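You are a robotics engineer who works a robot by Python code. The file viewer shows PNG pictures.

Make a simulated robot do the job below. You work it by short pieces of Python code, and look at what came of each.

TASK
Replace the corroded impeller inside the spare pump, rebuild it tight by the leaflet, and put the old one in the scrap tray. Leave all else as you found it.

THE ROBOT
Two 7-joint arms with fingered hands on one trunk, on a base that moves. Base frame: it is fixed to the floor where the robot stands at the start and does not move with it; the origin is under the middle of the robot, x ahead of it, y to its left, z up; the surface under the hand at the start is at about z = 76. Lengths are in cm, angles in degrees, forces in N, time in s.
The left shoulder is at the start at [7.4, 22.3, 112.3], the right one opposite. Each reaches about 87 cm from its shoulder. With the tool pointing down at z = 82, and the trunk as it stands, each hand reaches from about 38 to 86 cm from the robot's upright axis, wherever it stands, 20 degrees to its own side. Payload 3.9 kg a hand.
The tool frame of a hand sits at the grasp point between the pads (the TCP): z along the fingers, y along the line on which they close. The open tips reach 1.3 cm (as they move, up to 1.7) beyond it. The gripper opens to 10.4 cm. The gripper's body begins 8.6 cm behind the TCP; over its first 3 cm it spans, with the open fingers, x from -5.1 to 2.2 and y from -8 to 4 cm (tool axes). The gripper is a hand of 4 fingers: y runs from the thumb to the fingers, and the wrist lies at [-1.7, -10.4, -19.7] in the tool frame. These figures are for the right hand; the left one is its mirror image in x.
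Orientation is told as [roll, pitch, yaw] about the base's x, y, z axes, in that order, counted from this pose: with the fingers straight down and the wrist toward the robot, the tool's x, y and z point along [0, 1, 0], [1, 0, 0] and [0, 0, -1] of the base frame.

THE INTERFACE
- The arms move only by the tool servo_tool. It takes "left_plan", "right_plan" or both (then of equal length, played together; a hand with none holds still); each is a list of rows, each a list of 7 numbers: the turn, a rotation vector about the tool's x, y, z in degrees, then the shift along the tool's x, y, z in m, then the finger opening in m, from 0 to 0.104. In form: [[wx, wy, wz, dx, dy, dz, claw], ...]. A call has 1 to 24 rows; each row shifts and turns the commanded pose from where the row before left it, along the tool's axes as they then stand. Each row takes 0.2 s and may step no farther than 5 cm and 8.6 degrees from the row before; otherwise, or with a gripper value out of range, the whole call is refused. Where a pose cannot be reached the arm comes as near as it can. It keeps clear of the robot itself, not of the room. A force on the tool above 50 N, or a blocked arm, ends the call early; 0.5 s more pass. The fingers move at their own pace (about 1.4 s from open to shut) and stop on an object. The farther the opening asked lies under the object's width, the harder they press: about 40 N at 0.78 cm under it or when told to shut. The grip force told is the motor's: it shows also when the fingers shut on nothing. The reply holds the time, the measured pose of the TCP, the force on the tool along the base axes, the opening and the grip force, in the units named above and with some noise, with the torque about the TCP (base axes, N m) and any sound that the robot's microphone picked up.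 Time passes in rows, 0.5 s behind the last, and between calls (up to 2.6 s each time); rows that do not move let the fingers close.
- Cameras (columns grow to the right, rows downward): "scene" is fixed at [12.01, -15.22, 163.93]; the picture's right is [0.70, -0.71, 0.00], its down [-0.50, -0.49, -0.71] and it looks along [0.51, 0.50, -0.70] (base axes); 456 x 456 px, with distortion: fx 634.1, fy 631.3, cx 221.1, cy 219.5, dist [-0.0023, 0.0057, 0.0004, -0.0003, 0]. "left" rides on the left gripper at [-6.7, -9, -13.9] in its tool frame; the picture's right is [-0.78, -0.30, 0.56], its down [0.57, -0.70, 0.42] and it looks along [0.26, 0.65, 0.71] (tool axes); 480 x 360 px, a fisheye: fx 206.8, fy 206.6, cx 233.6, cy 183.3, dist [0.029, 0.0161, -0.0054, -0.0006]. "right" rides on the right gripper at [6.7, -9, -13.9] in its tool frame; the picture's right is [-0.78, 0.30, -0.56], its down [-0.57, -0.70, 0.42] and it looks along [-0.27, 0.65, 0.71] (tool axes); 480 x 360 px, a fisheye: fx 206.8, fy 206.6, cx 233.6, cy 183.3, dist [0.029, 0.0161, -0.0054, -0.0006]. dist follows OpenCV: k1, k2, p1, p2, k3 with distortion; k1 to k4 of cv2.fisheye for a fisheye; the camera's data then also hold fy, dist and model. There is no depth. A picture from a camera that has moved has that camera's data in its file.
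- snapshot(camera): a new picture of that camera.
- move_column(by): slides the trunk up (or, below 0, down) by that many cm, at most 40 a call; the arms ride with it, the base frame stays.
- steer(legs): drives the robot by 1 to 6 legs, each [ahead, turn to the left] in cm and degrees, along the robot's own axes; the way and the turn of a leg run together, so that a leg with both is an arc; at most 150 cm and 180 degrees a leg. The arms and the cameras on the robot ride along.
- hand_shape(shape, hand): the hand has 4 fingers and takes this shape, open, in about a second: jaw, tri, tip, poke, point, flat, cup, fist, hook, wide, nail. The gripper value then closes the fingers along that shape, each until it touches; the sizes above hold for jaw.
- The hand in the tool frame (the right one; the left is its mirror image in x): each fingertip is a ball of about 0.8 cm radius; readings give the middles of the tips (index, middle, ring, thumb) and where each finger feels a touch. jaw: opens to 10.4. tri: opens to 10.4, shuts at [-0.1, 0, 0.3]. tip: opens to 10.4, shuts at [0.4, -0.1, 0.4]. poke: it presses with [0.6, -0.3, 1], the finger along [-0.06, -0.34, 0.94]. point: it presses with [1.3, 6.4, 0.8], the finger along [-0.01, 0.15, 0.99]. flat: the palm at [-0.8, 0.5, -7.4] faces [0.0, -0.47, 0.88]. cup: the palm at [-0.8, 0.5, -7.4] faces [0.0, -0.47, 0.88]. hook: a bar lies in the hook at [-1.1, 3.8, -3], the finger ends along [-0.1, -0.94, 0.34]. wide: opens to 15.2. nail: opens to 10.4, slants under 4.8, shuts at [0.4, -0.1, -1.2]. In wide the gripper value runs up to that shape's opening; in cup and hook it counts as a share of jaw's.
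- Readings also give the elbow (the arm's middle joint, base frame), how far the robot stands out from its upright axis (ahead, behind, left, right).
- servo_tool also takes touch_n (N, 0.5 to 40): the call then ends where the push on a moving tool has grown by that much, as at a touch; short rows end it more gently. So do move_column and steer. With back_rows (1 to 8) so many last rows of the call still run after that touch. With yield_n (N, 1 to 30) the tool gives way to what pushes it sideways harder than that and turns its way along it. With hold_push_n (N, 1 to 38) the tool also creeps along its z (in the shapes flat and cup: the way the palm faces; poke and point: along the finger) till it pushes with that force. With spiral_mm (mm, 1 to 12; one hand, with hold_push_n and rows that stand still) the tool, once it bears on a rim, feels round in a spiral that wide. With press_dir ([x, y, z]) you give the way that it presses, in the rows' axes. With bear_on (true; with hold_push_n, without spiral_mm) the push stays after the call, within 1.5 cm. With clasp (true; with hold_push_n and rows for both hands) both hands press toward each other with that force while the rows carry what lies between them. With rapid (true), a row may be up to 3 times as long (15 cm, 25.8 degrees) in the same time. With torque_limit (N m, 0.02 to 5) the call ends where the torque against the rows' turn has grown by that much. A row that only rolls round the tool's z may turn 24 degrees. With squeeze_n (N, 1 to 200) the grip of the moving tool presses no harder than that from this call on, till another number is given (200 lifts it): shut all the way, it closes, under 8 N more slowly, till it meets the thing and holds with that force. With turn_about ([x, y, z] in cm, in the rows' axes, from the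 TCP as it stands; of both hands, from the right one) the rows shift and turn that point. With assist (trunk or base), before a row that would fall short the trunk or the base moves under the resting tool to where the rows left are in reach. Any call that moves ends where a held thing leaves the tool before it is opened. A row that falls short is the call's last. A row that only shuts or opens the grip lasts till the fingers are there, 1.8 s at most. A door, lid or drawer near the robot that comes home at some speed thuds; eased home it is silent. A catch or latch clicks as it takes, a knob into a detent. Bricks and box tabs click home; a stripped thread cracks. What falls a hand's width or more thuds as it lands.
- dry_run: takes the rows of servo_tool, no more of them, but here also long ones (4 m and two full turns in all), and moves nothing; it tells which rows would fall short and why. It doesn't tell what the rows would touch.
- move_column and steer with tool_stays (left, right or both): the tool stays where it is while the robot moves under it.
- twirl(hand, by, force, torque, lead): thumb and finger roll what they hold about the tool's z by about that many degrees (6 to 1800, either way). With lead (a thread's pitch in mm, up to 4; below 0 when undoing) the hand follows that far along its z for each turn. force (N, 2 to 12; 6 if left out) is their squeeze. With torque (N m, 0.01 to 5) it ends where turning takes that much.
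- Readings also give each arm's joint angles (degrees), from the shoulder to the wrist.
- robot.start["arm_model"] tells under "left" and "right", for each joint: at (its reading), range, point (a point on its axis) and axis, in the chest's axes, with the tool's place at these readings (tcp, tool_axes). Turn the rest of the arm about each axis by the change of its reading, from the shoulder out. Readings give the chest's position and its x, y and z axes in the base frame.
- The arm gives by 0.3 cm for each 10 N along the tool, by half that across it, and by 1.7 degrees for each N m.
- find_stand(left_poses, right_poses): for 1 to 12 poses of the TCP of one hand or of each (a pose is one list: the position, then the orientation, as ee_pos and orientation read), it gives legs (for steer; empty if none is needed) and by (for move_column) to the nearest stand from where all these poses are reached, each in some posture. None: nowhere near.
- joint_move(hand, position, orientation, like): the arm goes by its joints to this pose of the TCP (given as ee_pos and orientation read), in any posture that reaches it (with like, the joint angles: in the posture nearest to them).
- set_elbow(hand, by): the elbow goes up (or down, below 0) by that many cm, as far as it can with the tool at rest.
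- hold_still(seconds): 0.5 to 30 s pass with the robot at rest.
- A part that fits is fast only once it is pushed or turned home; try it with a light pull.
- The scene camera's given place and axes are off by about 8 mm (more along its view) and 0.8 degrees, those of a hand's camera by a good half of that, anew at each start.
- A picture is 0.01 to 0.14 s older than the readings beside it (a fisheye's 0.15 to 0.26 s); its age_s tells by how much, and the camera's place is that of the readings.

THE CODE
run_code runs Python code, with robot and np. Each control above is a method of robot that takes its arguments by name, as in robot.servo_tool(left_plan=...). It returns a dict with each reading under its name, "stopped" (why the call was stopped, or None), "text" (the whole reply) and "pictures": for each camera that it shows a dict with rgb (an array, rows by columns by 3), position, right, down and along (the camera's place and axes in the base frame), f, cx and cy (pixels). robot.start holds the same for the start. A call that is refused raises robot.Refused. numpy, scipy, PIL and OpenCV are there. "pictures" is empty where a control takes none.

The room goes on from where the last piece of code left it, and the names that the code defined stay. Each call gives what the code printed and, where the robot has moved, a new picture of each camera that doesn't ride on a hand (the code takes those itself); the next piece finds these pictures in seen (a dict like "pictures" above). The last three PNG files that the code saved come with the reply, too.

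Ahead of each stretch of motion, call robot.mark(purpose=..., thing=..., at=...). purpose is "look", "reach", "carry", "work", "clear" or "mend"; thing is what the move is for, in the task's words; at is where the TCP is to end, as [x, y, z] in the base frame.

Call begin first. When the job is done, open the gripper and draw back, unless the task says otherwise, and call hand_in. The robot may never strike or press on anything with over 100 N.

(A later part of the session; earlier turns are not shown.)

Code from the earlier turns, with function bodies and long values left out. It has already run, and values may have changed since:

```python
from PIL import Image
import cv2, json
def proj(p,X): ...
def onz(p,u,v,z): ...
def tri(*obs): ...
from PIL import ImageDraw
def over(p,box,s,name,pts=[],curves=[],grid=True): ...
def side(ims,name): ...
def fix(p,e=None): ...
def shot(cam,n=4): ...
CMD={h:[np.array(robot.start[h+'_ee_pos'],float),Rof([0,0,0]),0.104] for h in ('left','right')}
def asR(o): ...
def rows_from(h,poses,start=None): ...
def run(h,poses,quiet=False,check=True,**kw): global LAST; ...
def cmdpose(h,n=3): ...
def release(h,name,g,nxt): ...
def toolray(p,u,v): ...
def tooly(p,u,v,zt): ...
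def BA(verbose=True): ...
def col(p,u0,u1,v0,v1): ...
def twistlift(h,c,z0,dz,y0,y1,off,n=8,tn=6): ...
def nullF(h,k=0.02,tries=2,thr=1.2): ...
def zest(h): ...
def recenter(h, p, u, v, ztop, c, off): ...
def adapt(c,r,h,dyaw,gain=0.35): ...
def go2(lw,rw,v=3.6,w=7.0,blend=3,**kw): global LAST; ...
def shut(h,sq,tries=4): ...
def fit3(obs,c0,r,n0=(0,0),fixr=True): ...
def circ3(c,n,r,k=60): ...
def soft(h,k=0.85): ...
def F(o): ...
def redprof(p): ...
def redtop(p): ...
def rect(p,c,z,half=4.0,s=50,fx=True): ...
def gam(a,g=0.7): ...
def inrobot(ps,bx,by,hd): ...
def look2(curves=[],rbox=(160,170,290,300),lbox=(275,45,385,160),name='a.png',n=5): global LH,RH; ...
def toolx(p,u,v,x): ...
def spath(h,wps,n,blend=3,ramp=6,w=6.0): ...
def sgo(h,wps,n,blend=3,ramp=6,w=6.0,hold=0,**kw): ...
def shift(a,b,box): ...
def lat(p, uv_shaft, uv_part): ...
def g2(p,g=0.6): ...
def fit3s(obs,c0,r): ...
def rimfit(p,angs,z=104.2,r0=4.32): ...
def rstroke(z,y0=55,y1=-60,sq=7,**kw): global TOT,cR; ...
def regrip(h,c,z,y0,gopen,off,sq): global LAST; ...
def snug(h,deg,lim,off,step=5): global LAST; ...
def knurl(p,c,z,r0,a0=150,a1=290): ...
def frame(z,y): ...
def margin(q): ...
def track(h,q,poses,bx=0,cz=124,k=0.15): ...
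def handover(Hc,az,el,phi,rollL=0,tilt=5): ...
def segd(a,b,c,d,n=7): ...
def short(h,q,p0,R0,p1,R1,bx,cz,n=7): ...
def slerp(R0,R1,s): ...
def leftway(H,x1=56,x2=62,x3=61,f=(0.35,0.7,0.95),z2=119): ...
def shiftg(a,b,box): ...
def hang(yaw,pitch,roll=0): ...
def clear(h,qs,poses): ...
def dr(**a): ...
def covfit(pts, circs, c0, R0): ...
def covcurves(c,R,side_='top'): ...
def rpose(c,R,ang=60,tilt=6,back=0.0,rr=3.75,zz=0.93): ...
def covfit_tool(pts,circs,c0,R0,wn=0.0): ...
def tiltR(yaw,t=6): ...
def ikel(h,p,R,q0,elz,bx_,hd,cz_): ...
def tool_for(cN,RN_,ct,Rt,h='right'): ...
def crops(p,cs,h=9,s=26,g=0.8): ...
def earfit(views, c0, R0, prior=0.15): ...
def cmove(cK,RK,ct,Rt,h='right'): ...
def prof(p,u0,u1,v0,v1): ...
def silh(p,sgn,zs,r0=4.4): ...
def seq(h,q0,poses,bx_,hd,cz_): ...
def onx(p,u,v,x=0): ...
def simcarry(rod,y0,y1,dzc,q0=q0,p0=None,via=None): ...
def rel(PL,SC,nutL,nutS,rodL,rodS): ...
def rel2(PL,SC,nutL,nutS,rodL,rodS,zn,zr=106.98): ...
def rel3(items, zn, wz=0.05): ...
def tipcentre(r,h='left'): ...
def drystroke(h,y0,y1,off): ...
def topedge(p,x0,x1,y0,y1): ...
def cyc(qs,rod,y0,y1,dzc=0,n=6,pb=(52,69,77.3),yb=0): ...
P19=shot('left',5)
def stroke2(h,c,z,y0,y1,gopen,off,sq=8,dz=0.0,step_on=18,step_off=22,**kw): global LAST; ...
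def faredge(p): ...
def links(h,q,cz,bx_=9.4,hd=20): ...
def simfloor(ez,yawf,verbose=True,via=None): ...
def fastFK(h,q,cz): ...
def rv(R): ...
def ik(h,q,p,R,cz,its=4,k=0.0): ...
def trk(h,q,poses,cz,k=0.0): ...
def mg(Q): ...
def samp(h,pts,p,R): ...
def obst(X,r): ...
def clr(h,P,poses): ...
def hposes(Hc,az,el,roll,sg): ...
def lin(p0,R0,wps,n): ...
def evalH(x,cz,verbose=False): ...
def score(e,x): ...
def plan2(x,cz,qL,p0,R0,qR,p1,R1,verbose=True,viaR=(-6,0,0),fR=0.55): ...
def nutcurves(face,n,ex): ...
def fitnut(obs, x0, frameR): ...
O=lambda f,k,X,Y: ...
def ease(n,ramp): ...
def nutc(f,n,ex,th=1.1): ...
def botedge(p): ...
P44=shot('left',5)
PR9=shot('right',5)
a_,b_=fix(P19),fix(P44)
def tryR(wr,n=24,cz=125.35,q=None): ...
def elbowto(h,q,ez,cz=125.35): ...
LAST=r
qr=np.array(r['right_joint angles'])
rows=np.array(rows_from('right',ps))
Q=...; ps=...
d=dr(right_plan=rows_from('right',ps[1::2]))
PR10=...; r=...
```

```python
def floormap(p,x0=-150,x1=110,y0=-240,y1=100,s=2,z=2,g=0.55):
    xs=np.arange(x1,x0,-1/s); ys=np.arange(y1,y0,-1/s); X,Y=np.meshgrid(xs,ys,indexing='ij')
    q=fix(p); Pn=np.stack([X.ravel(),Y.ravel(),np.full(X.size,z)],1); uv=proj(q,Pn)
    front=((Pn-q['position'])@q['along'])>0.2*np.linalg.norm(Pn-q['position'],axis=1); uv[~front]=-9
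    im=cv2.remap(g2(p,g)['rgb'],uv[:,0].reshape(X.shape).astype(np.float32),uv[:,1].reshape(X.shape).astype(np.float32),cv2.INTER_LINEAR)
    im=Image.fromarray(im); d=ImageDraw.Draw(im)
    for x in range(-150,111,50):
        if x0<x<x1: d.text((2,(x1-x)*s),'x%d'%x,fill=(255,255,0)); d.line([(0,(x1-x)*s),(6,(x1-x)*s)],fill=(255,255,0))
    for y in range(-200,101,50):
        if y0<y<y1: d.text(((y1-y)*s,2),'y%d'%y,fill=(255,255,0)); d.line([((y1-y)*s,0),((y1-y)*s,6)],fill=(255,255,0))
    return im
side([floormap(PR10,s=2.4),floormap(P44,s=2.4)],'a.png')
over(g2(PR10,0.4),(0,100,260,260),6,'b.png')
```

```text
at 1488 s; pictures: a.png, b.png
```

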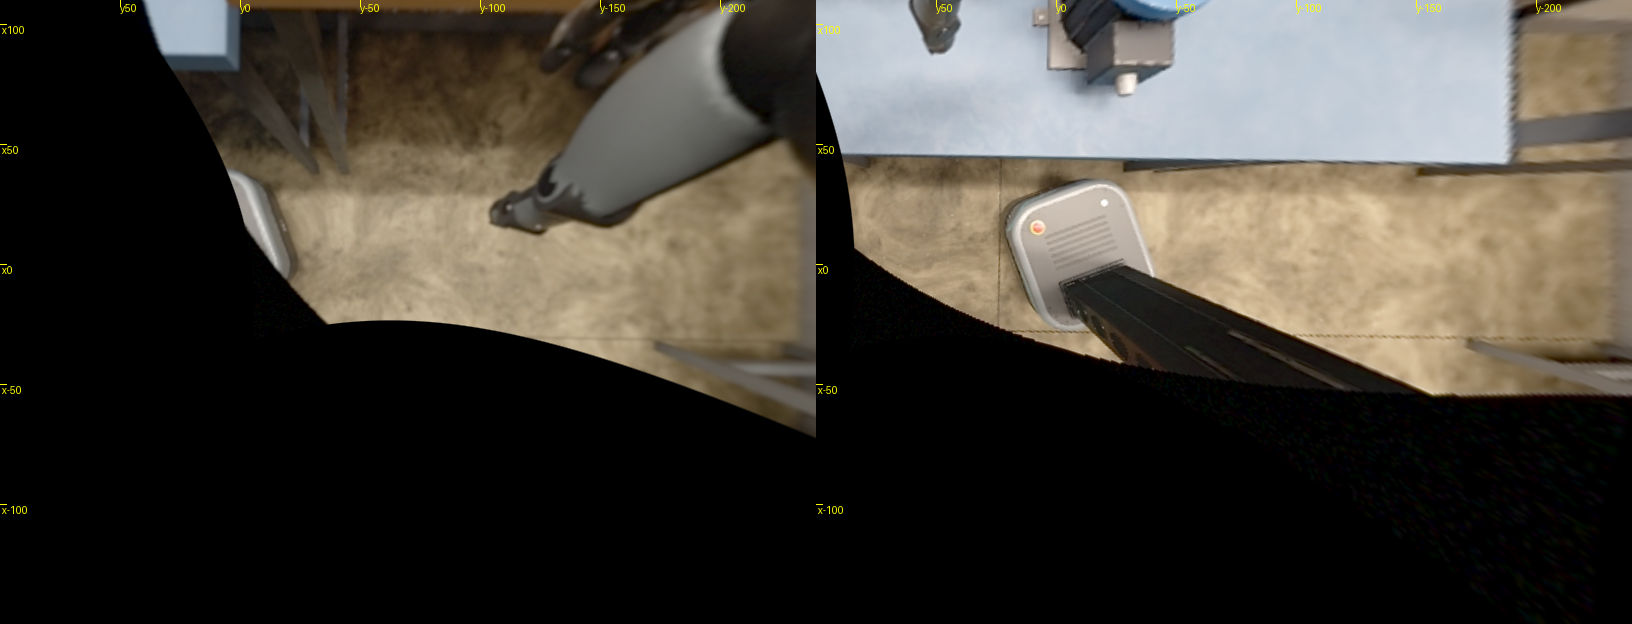

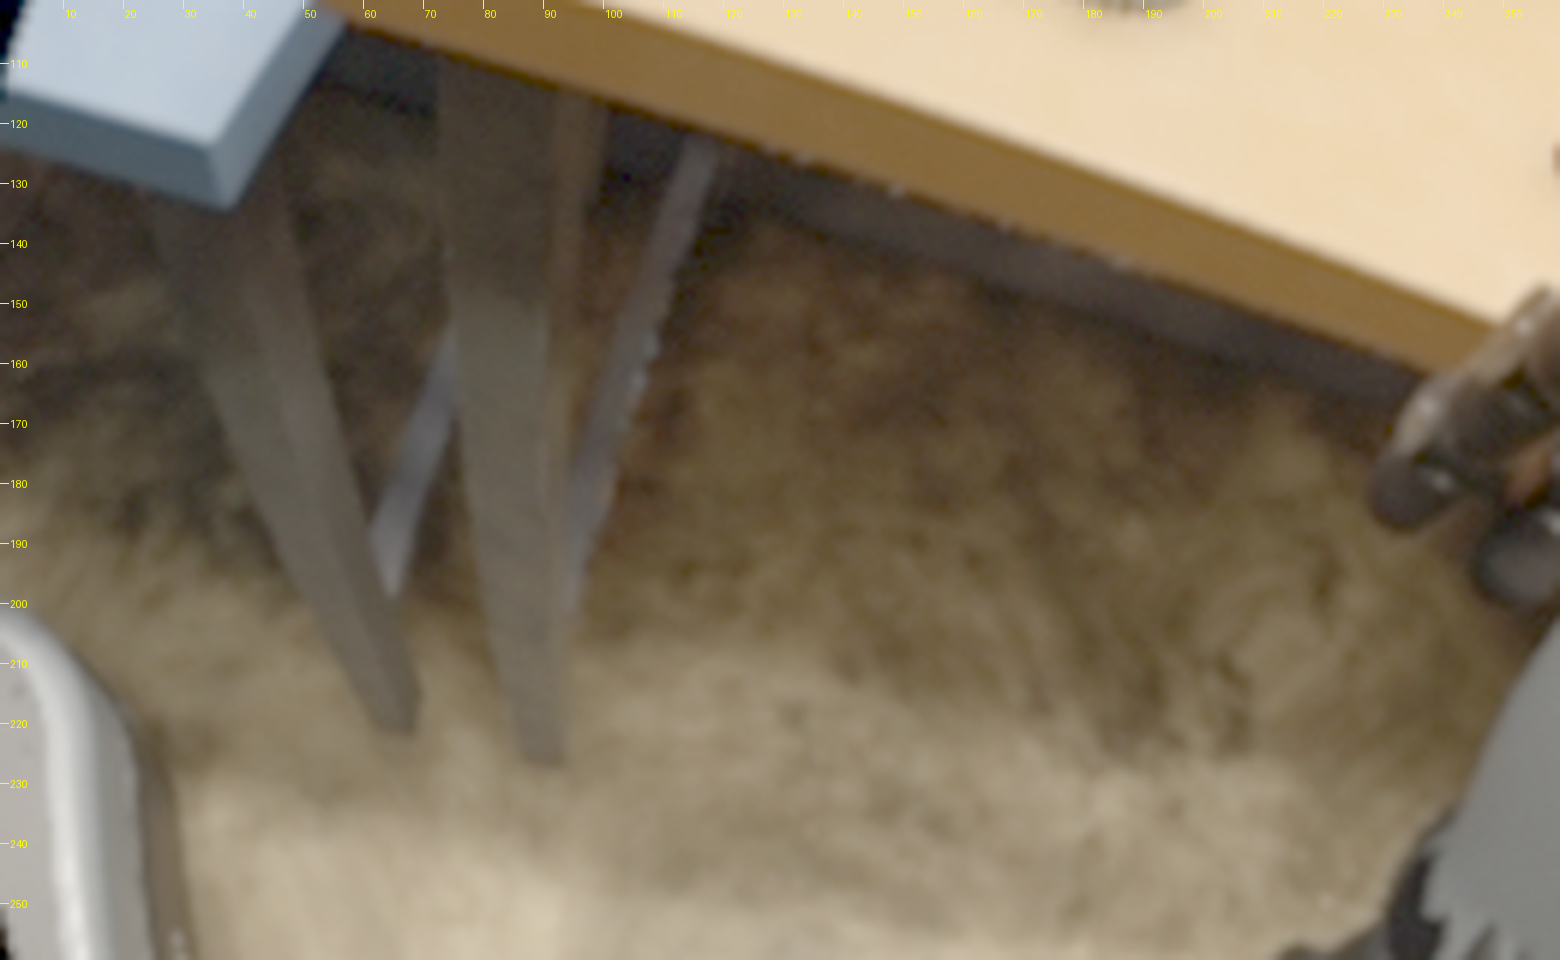

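```python
qr=np.array(LAST['right_joint angles'])
ps,Q,P=tryR([([10,-68,92],-115,7.5)],n=14)
d=dr(right_plan=rows_from('right',ps)) if np.linalg.norm(np.array(rows_from('right',ps))[:,:3],axis=1).max()<8.6 else 'steps'; print(d)
if d!='ok':
    ps,Q,P=tryR([([10,-68,92],-115,7.5)],n=16); d=dr(right_plan=rows_from('right',ps)); print(d)
if d=='ok' and mg(Q)>4:
    r=run('right',ps+[ps[-1]])
    PR11=shot('right',6); Image.fromarray(g2(PR11,0.6)['rgb']).resize((1200,900),Image.LANCZOS).save('a.png'); floormap(PR11,s=3).save('b.png')
```

```text
margin 15.0 0.0 [[-47, -6, 88, 116, 57, -72, -15], [-37, -5, 89, 114, 19, -75, 29], [-33, -1, 89, 109, 8, -81, 44]] elbow [[2.0, -24.0, 105.0], [6.0, -23.0, 102.0], [8.0, -25.0, 101.0]] step 9.0
steps
margin 15.0 0.01 [[-47, -6, 88, 116, 55, -72, -12], [-38, -6, 89, 115, 23, -74, 25], [-33, -1, 90, 109, 7, -81, 44]] elbow [[2.0, -23.0, 105.0], [6.0, -23.0, 102.0], [8.0, -25.0, 101.0]] step 8.0
ok
right t 1493.4 stop: None pos [9.86, -67.93, 91.97] ori [-0.1, 0.2, -115.3] F [-0.2, -0.3, -0.4] T [-0.01, 0.0, -0.01] w 7.45 gf 0.1 | cmd [ 10. -68.  92.] | settled [  9.85 -68.    92.09] | q [-15   5 106 107  -4 -83  27]
at 1493 s; pictures: scene, a.png, b.png
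```

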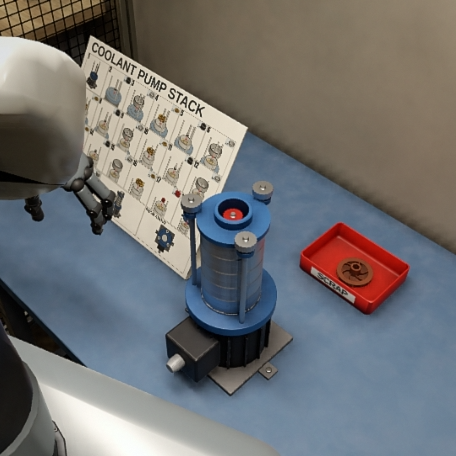

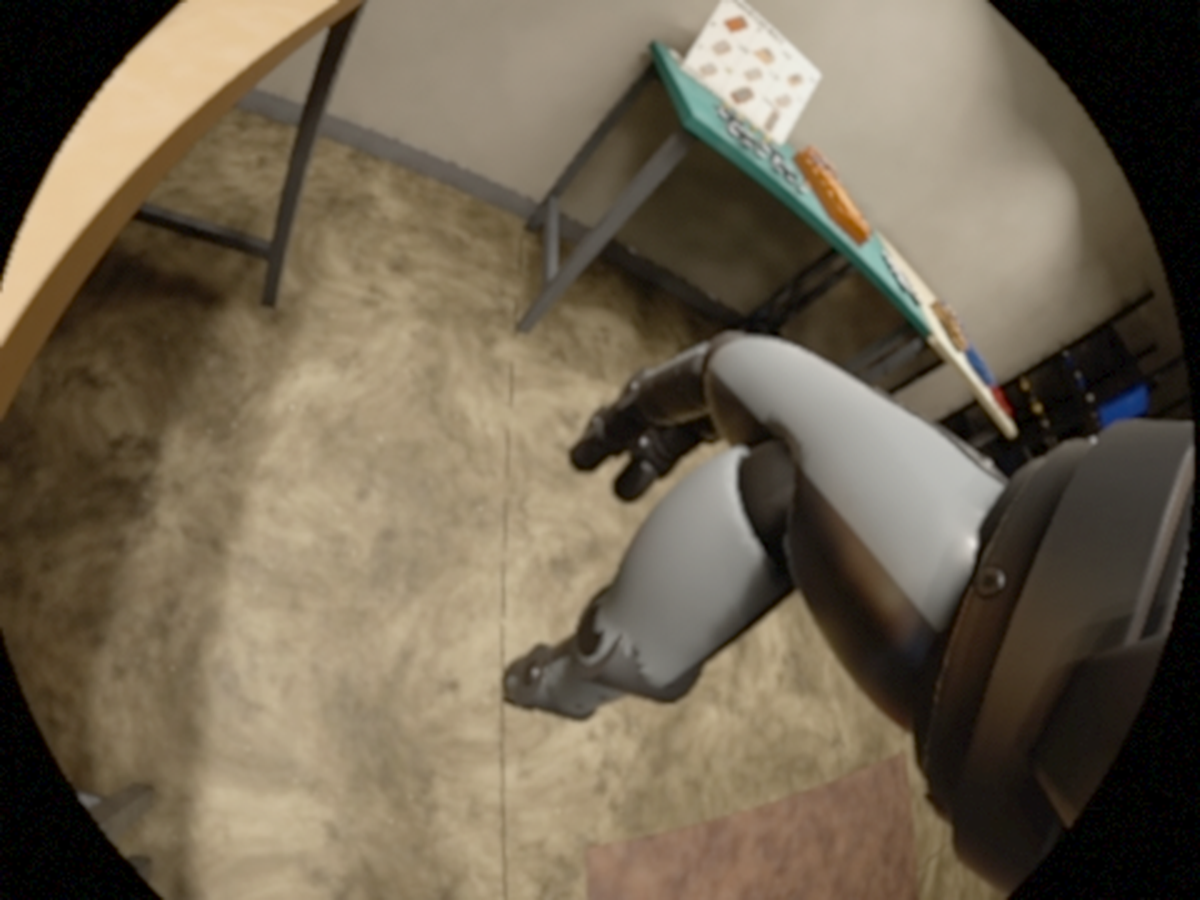

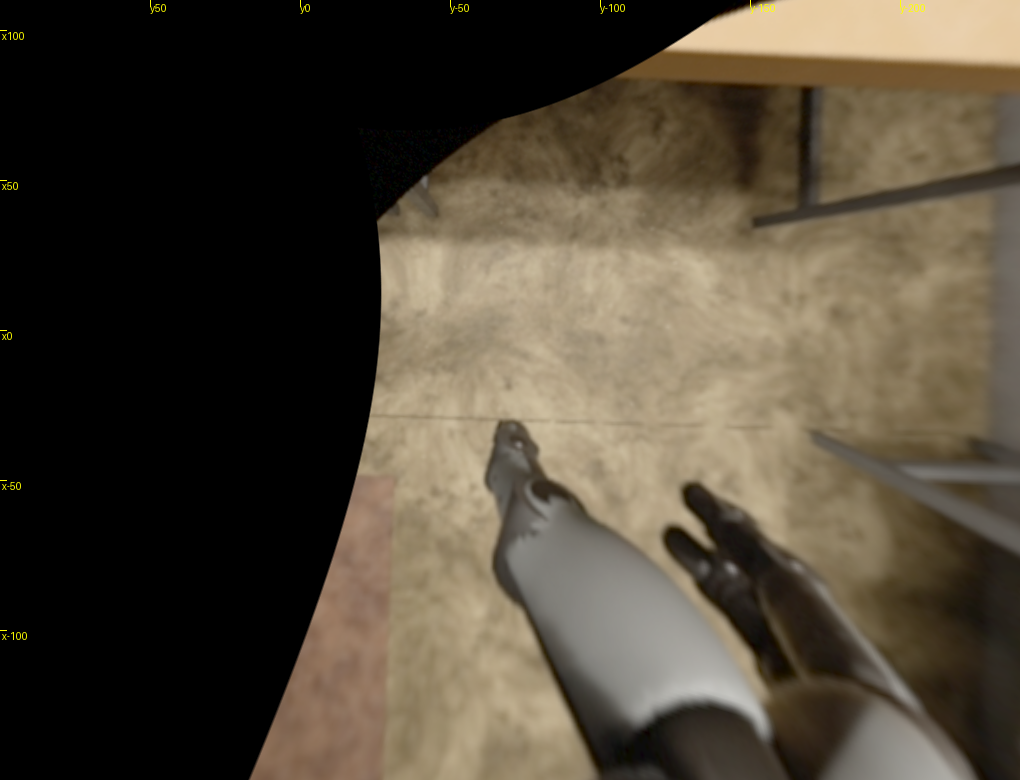

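```python
robot.mark(purpose='look',thing='strainer',at=[26,52,78])
soft('left')
ps=spath('left',[([32,54,92],-35,7.5),([26,52,78],-15,7.5)],12,blend=5,ramp=3)
Q,P,E=trk('left',LAST['left_joint angles'],ps,125.35); print(mg(Q).round(),np.round(Q[-1]))
r=run('left',ps+[ps[-1]])
P45=shot('left',6); Image.fromarray(g2(P45,0.5)['rgb']).resize((1200,900),Image.LANCZOS).save('a.png')
```

```text
25.0 [-37.  54.   6. 113.  79. -43. -45.]
left t 1496.2 stop: None pos [26.05, 52.09, 78.05] ori [-0.3, 0.1, -15.1] F [-0.6, 0.6, 0.2] T [0.0, 0.04, -0.01] w 7.42 gf 0.0 | cmd [26. 52. 78.] | settled [26.   52.15 77.93] | q [-37  53   7 113  78 -45 -46]
at 1496 s; pictures: scene, a.png
```

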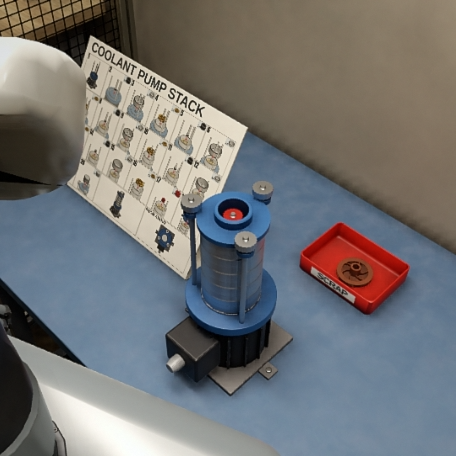

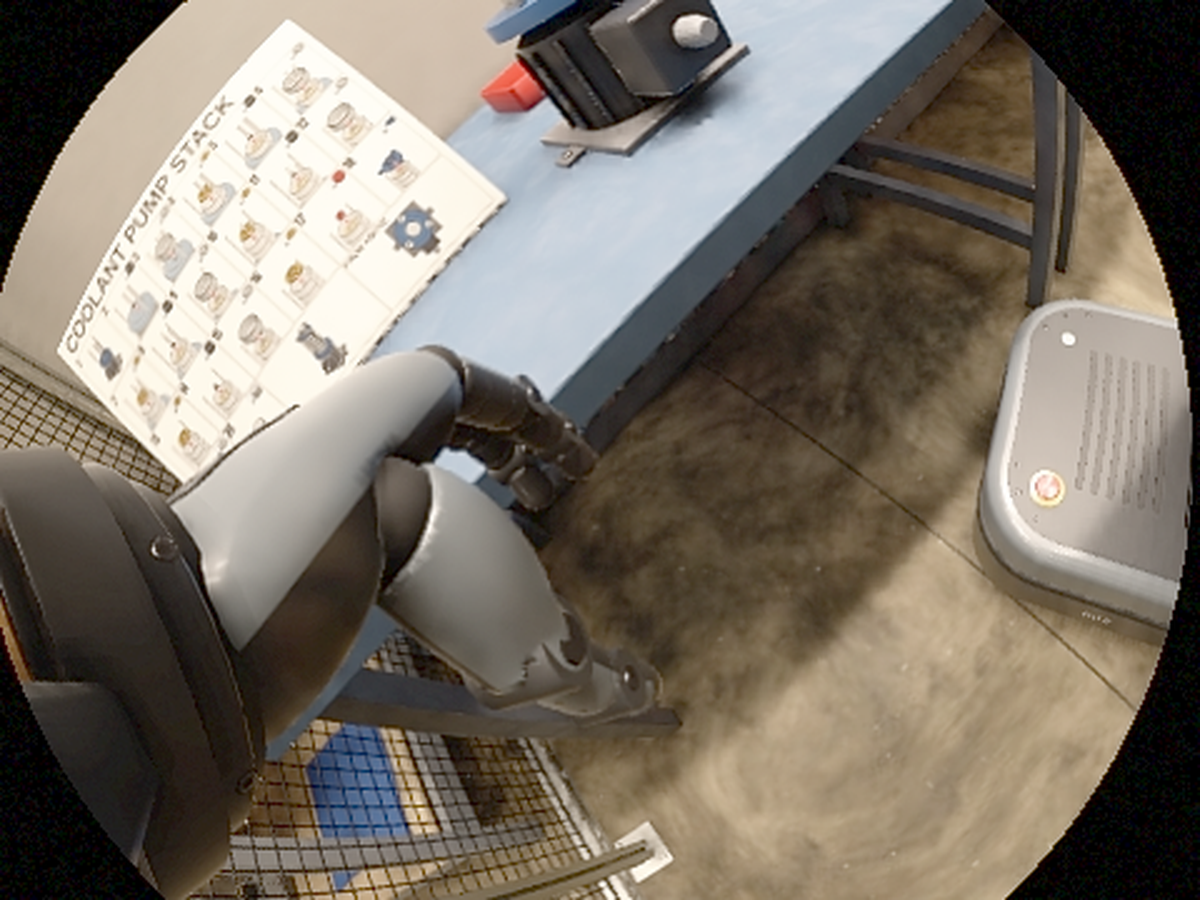

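```python
over(g2(P45,0.4),(300,0,480,240),5,'a.png')
side([floormap(P45,s=2.4,y1=110,y0=-200,g=0.4),floormap(PR11,s=2.4,x0=-300,x1=110,y1=60,g=0.5)],'b.png')
```

```text
at 1496 s; pictures: a.png, b.png
```

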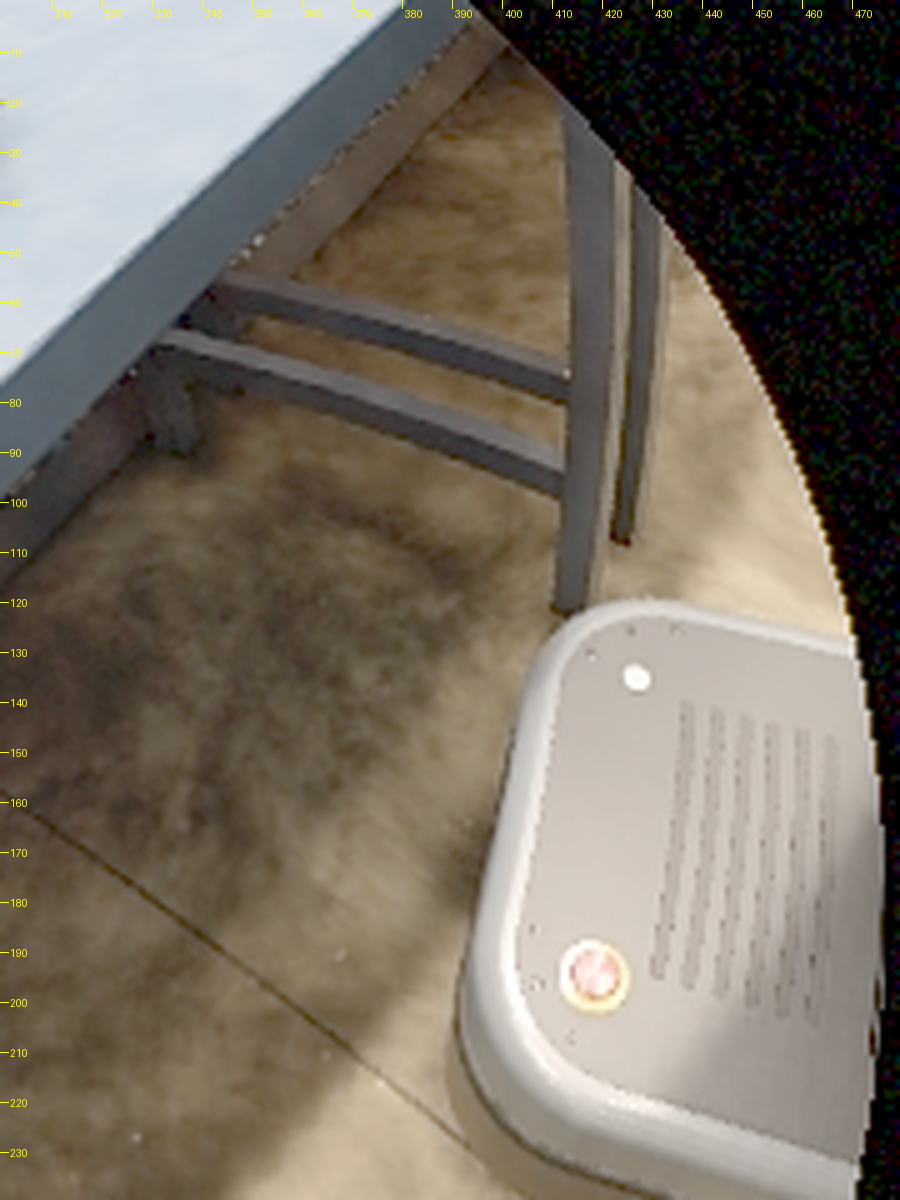

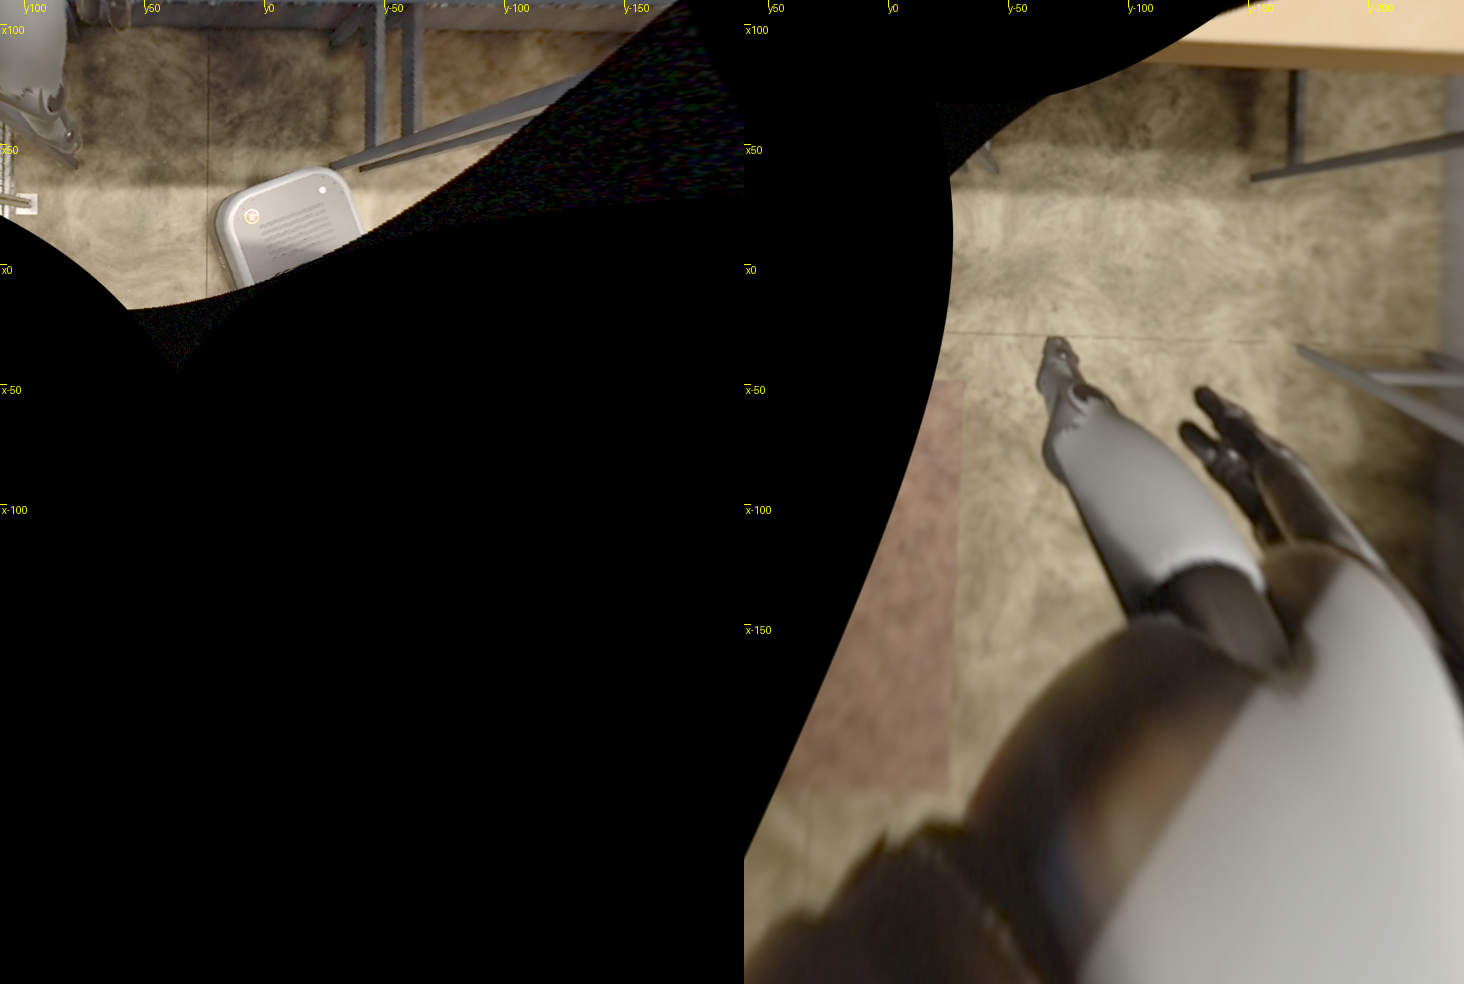

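```python
robot.mark(purpose='look',thing='strainer',at=[-3,-66,92])
qr=np.array(LAST['right_joint angles']); soft('right')
ps,Q,P=tryR([([-3,-66,92],-185,7.5)],n=13)
d=dr(right_plan=rows_from('right',ps)); print(d)
if d=='ok' and mg(Q)>4:
    r=run('right',ps+[ps[-1]])
    PR12=shot('right',6); Image.fromarray(g2(PR12,0.6)['rgb']).resize((1200,900),Image.LANCZOS).save('a.png'); floormap(PR12,s=2.4,x0=-300,x1=60,y1=110).save('b.png')
```

```text
margin 15.0 0.01 [[-13, 9, 110, 101, -17, -87, 43], [-15, 18, 115, 87, -30, -96, 66], [-17, 22, 118, 79, -33, -100, 76]] elbow [[18.0, -28.0, 98.0], [19.0, -32.0, 100.0], [18.0, -34.0, 101.0]] step 6.0
ok
right t 1499.2 stop: None pos [-3.03, -65.97, 92.04] ori [0.0, 0.1, 175.0] F [-0.6, -0.1, 0.2] T [-0.01, 0.01, 0.0] w 7.45 gf 0.0 | cmd [ -3. -66.  92.] | settled [ -3.16 -65.98  92.16] | q [ -17   22  119   79  -34 -100   76]
at 1499 s; pictures: scene, a.png, b.png
```

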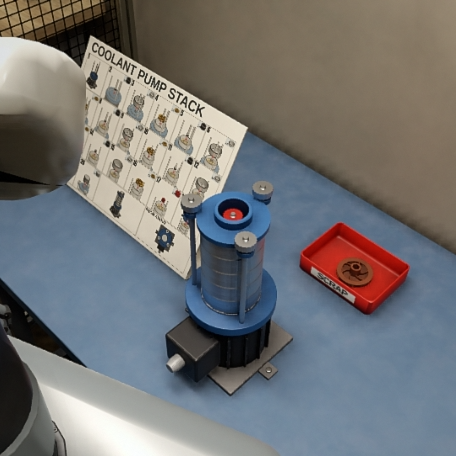

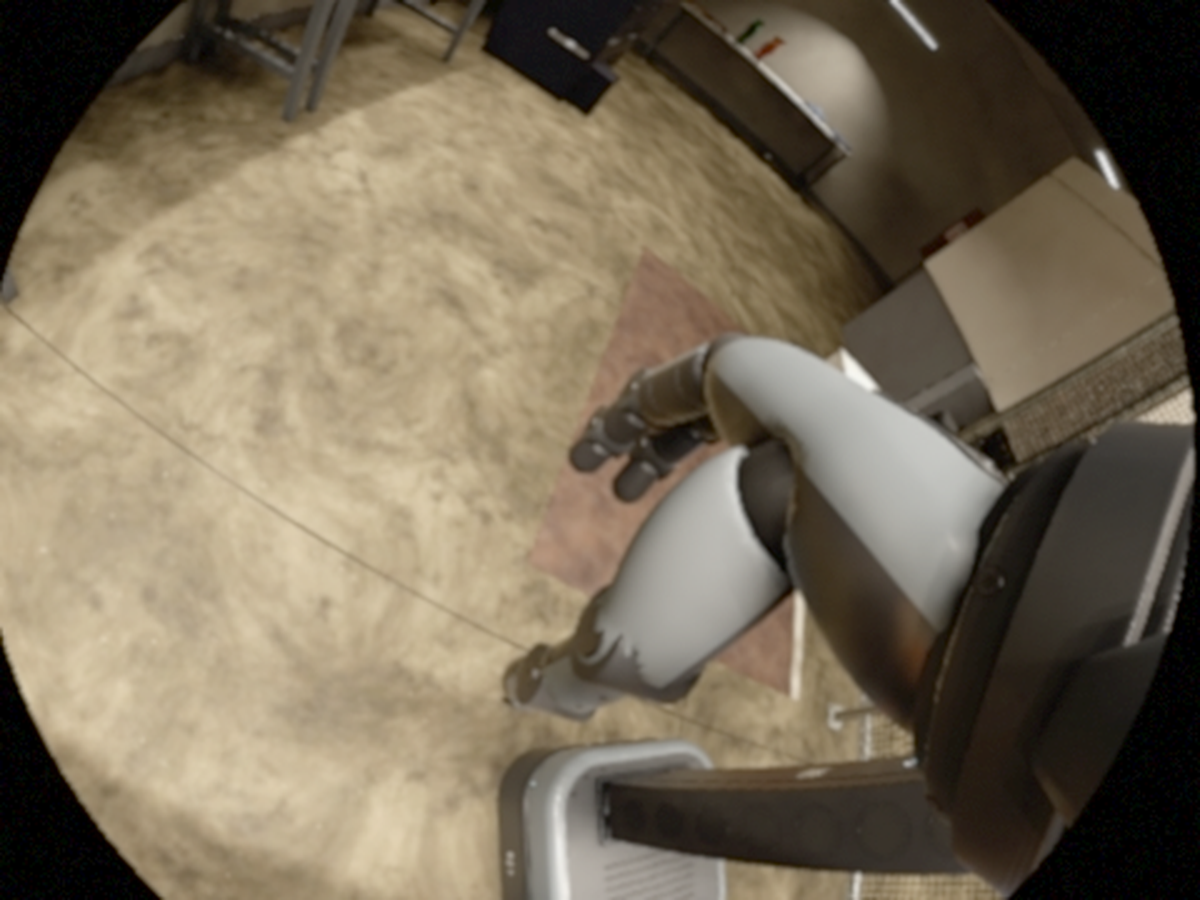

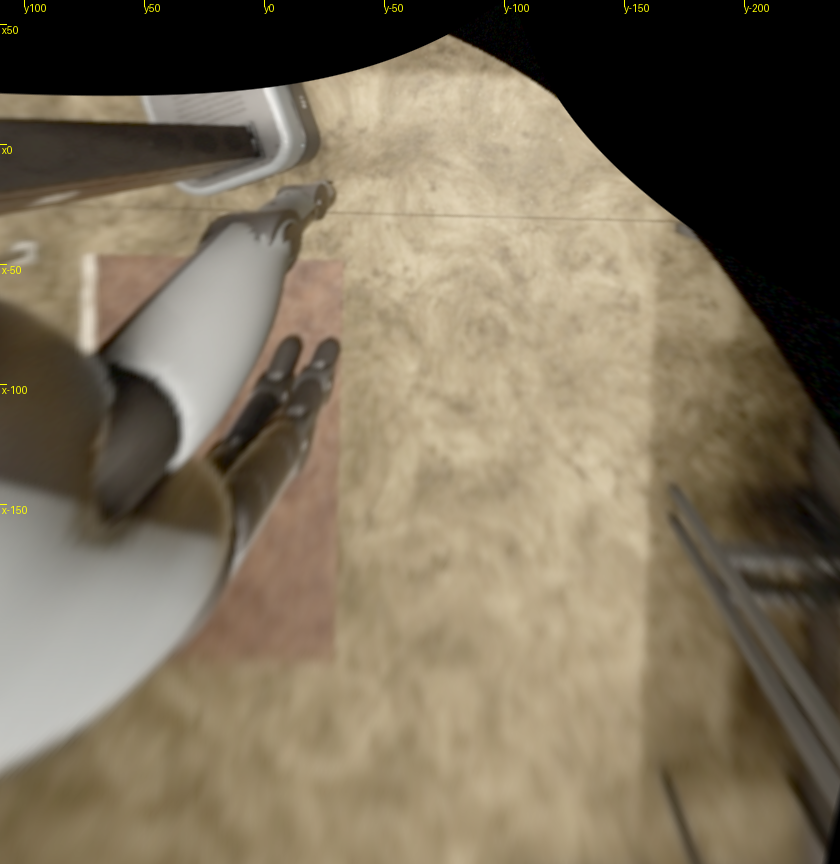

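```python
PR12=shot('right',16)
over(g2(PR12,0.5),(230,0,380,130),10,'a.png')
over(g2(PR12,0.5),(30,0,250,70),7,'b.png')
q=fix(PR12); print(q['position'],onz(q,307,63,3),onz(q,300,66,0),onz(q,320,76,0),onz(q,256,20,0))
```

```text
[  5.21 -73.28 106.42] [-634.84   87.      3.  ] [-538.69   56.13    0.  ] [-650.28  149.57    0.  ] [-650.02 -106.49   -0.  ]
at 1499 s; pictures: a.png, b.png
```

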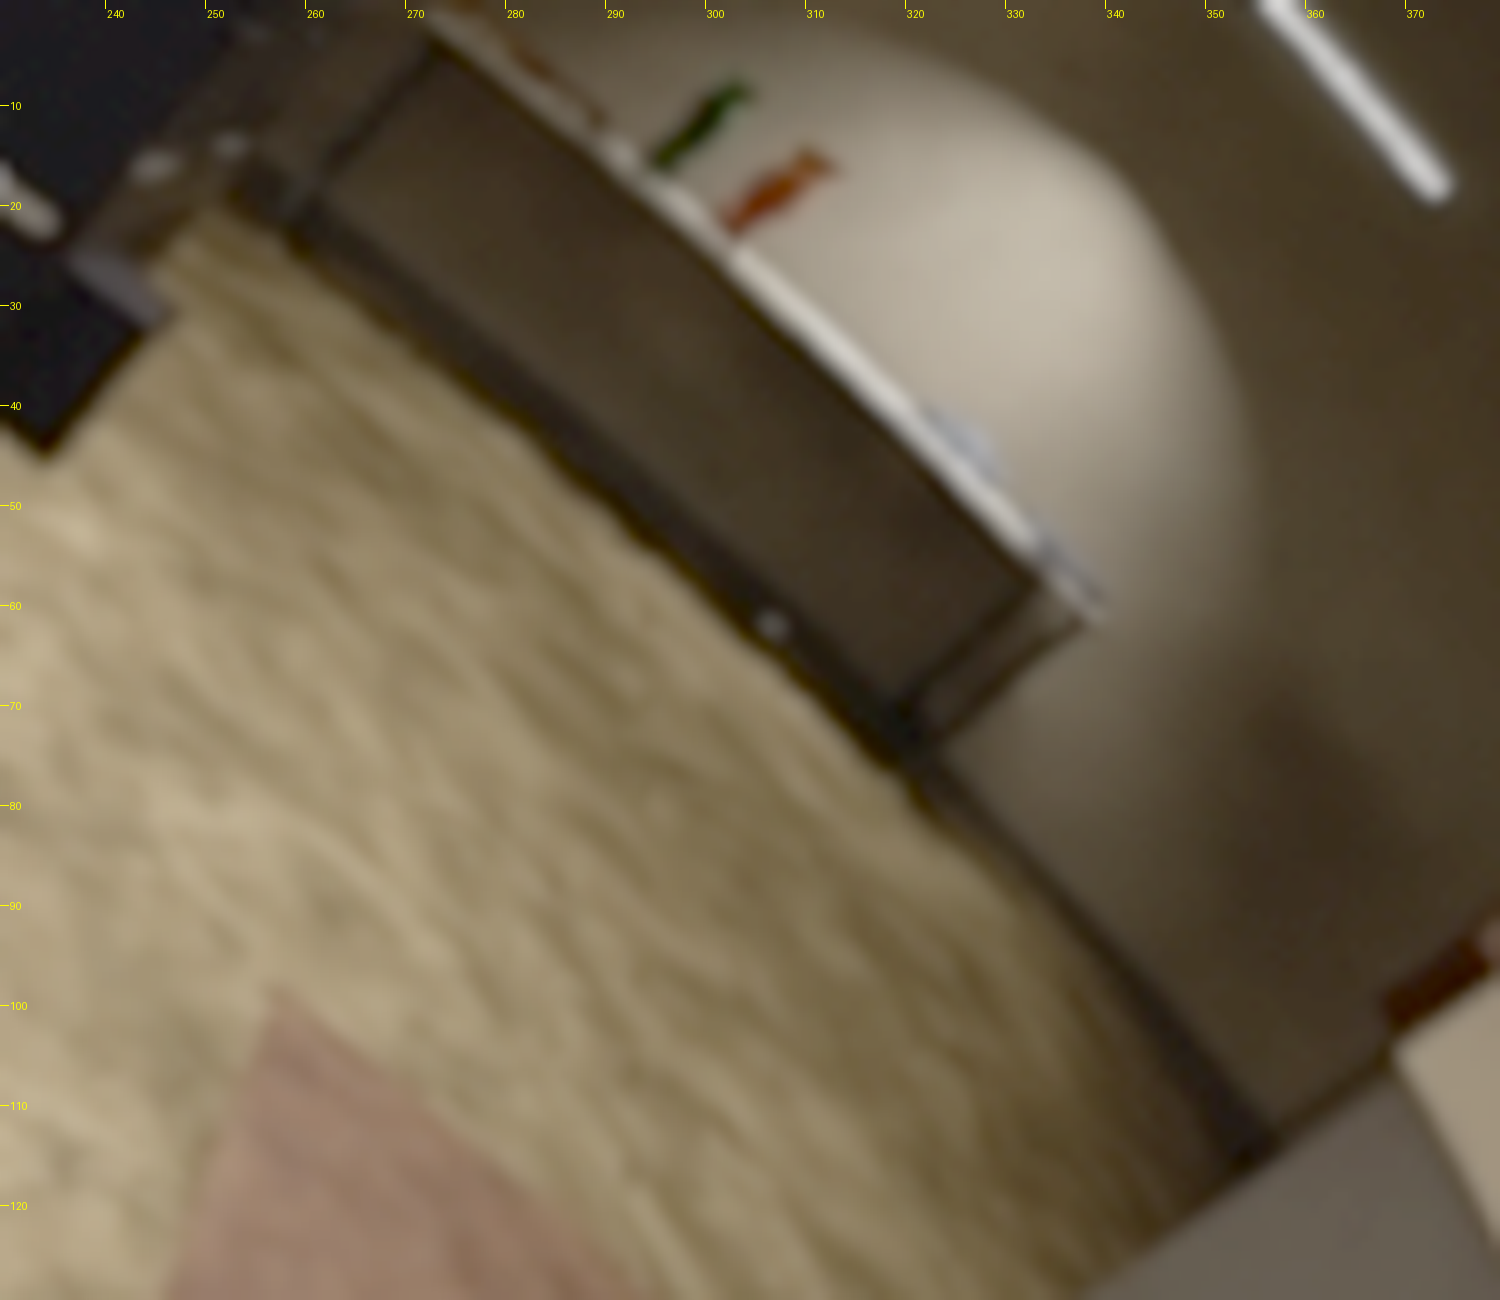

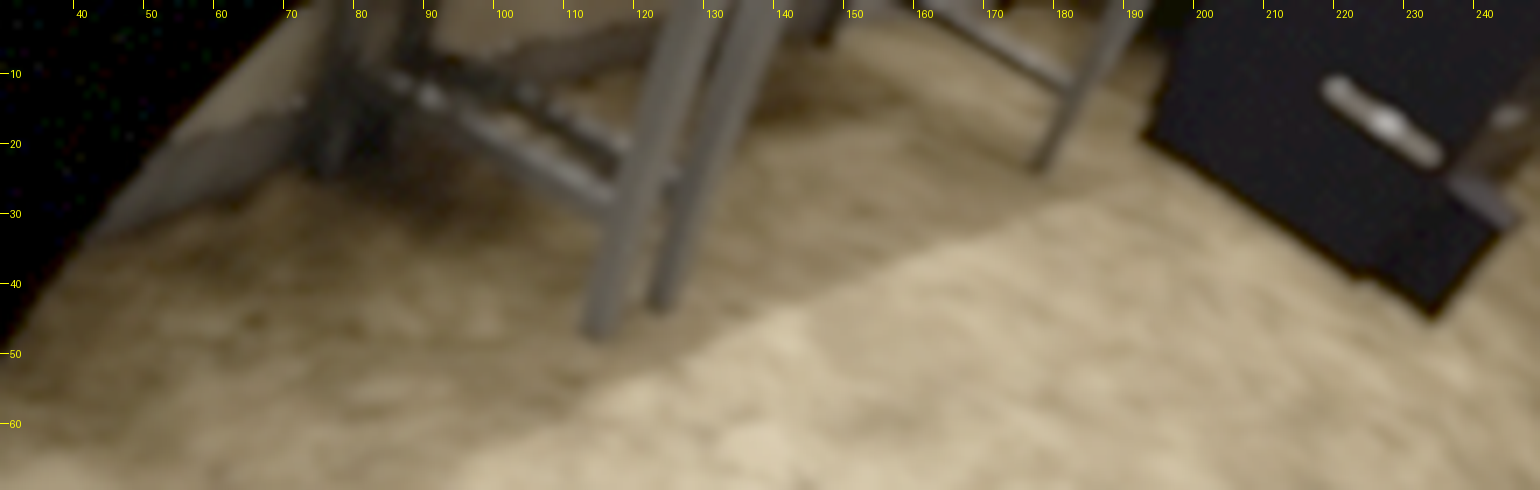

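```python
X=np.array([-635,87,3.]); hits=[]
for k,v in list(globals().items()):
    if isinstance(v,dict) and 'rgb' in v and 'position' in v and v.get('cam') in ('left','right') and k not in ('q','p','a_','b_'):
        q_=fix(v); dd=X-q_['position']; c_=dd@q_['along']/np.linalg.norm(dd)
        if c_>0.35:
            uv=proj(q_,[X])[0]
            if 0<uv[0]<480 and 0<uv[1]<360: hits.append((k,np.round(uv).astype(int),np.round(q_['position'])))
print(hits)
ims=[]
for k,uv,_ in hits[:8]:
    ims.append(over(g2(globals()[k],0.5),(uv[0]-25,uv[1]-25,uv[0]+25,uv[1]+25),4,None,grid=False))
side(ims,'a.png')
```

```text
[('Rf', array([352, 283]), array([ 72., -22., 101.])), ('Rg', array([352, 283]), array([ 71., -19., 103.])), ('Rh', array([352, 283]), array([ 71., -19., 103.])), ('Rh2', array([352, 283]), array([ 71., -19., 103.])), ('PR1', array([354, 180]), array([ 57.,  29., 120.])), ('PR2', array([355, 179]), array([ 56.,  33., 120.])), ('PR3', array([365, 176]), array([ 55.,  33., 120.])), ('PR4', array([365, 176]), array([ 55.,  33., 120.])), ('PR11', array([423, 305]), array([ 20., -63., 106.])), ('PR12', array([307,  63]), array([  5., -73., 106.]))]
at 1499 s; pictures: a.png
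```

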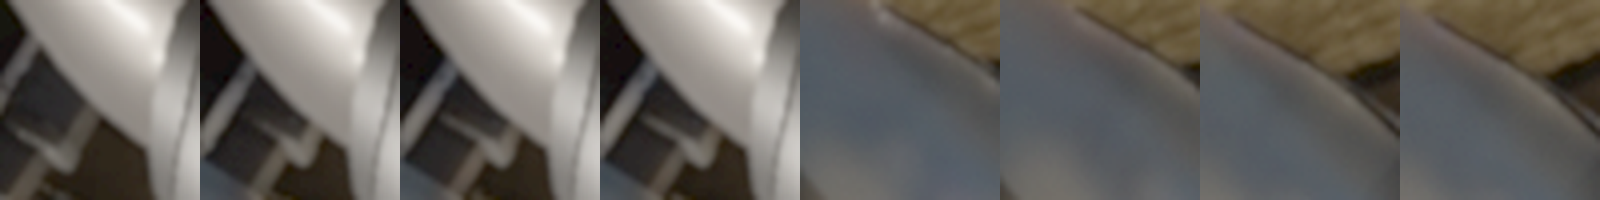

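```python
qr=np.array(LAST['right_joint angles']); CMD['right'][1]=asR(175)
ps,Q,P=tryR([([-8,-56,84],130,7.5)],n=9)
d=dr(right_plan=rows_from('right',ps)); print(d)
if d=='ok' and mg(Q)>3:
    robot.mark(purpose='look',thing='strainer',at=[-8,-56,84])
    r=run('right',ps+[ps[-1]])
    PR13=shot('right',10); Image.fromarray(g2(PR13,0.6)['rgb']).resize((1200,900),Image.LANCZOS).save('a.png'); floormap(PR13,s=2.4,x0=-300,x1=60,y1=140,y0=-140).save('b.png')
    print(proj(fix(PR13),[X]))
```

```text
margin 7.0 0.01 [[-16, 22, 123, 75, -37, -104, 89], [-15, 22, 131, 68, -39, -108, 106], [-16, 22, 133, 67, -39, -108, 109]] elbow [[19.0, -34.0, 101.0], [18.0, -34.0, 101.0], [18.0, -34.0, 101.0]] step 7.0
ok
Traceback (most recent call last):
  File "code323", line 6, in <module>
    r=run('right',ps+[ps[-1]])
  File "code17", line 9, in run
    r=robot.servo_tool(**{h+'_plan':rows[i:i+24]},**kw); LAST=r
Refused: row 5 steps farther than a row can; nothing moved
at 1499 s; pictures: scene
```

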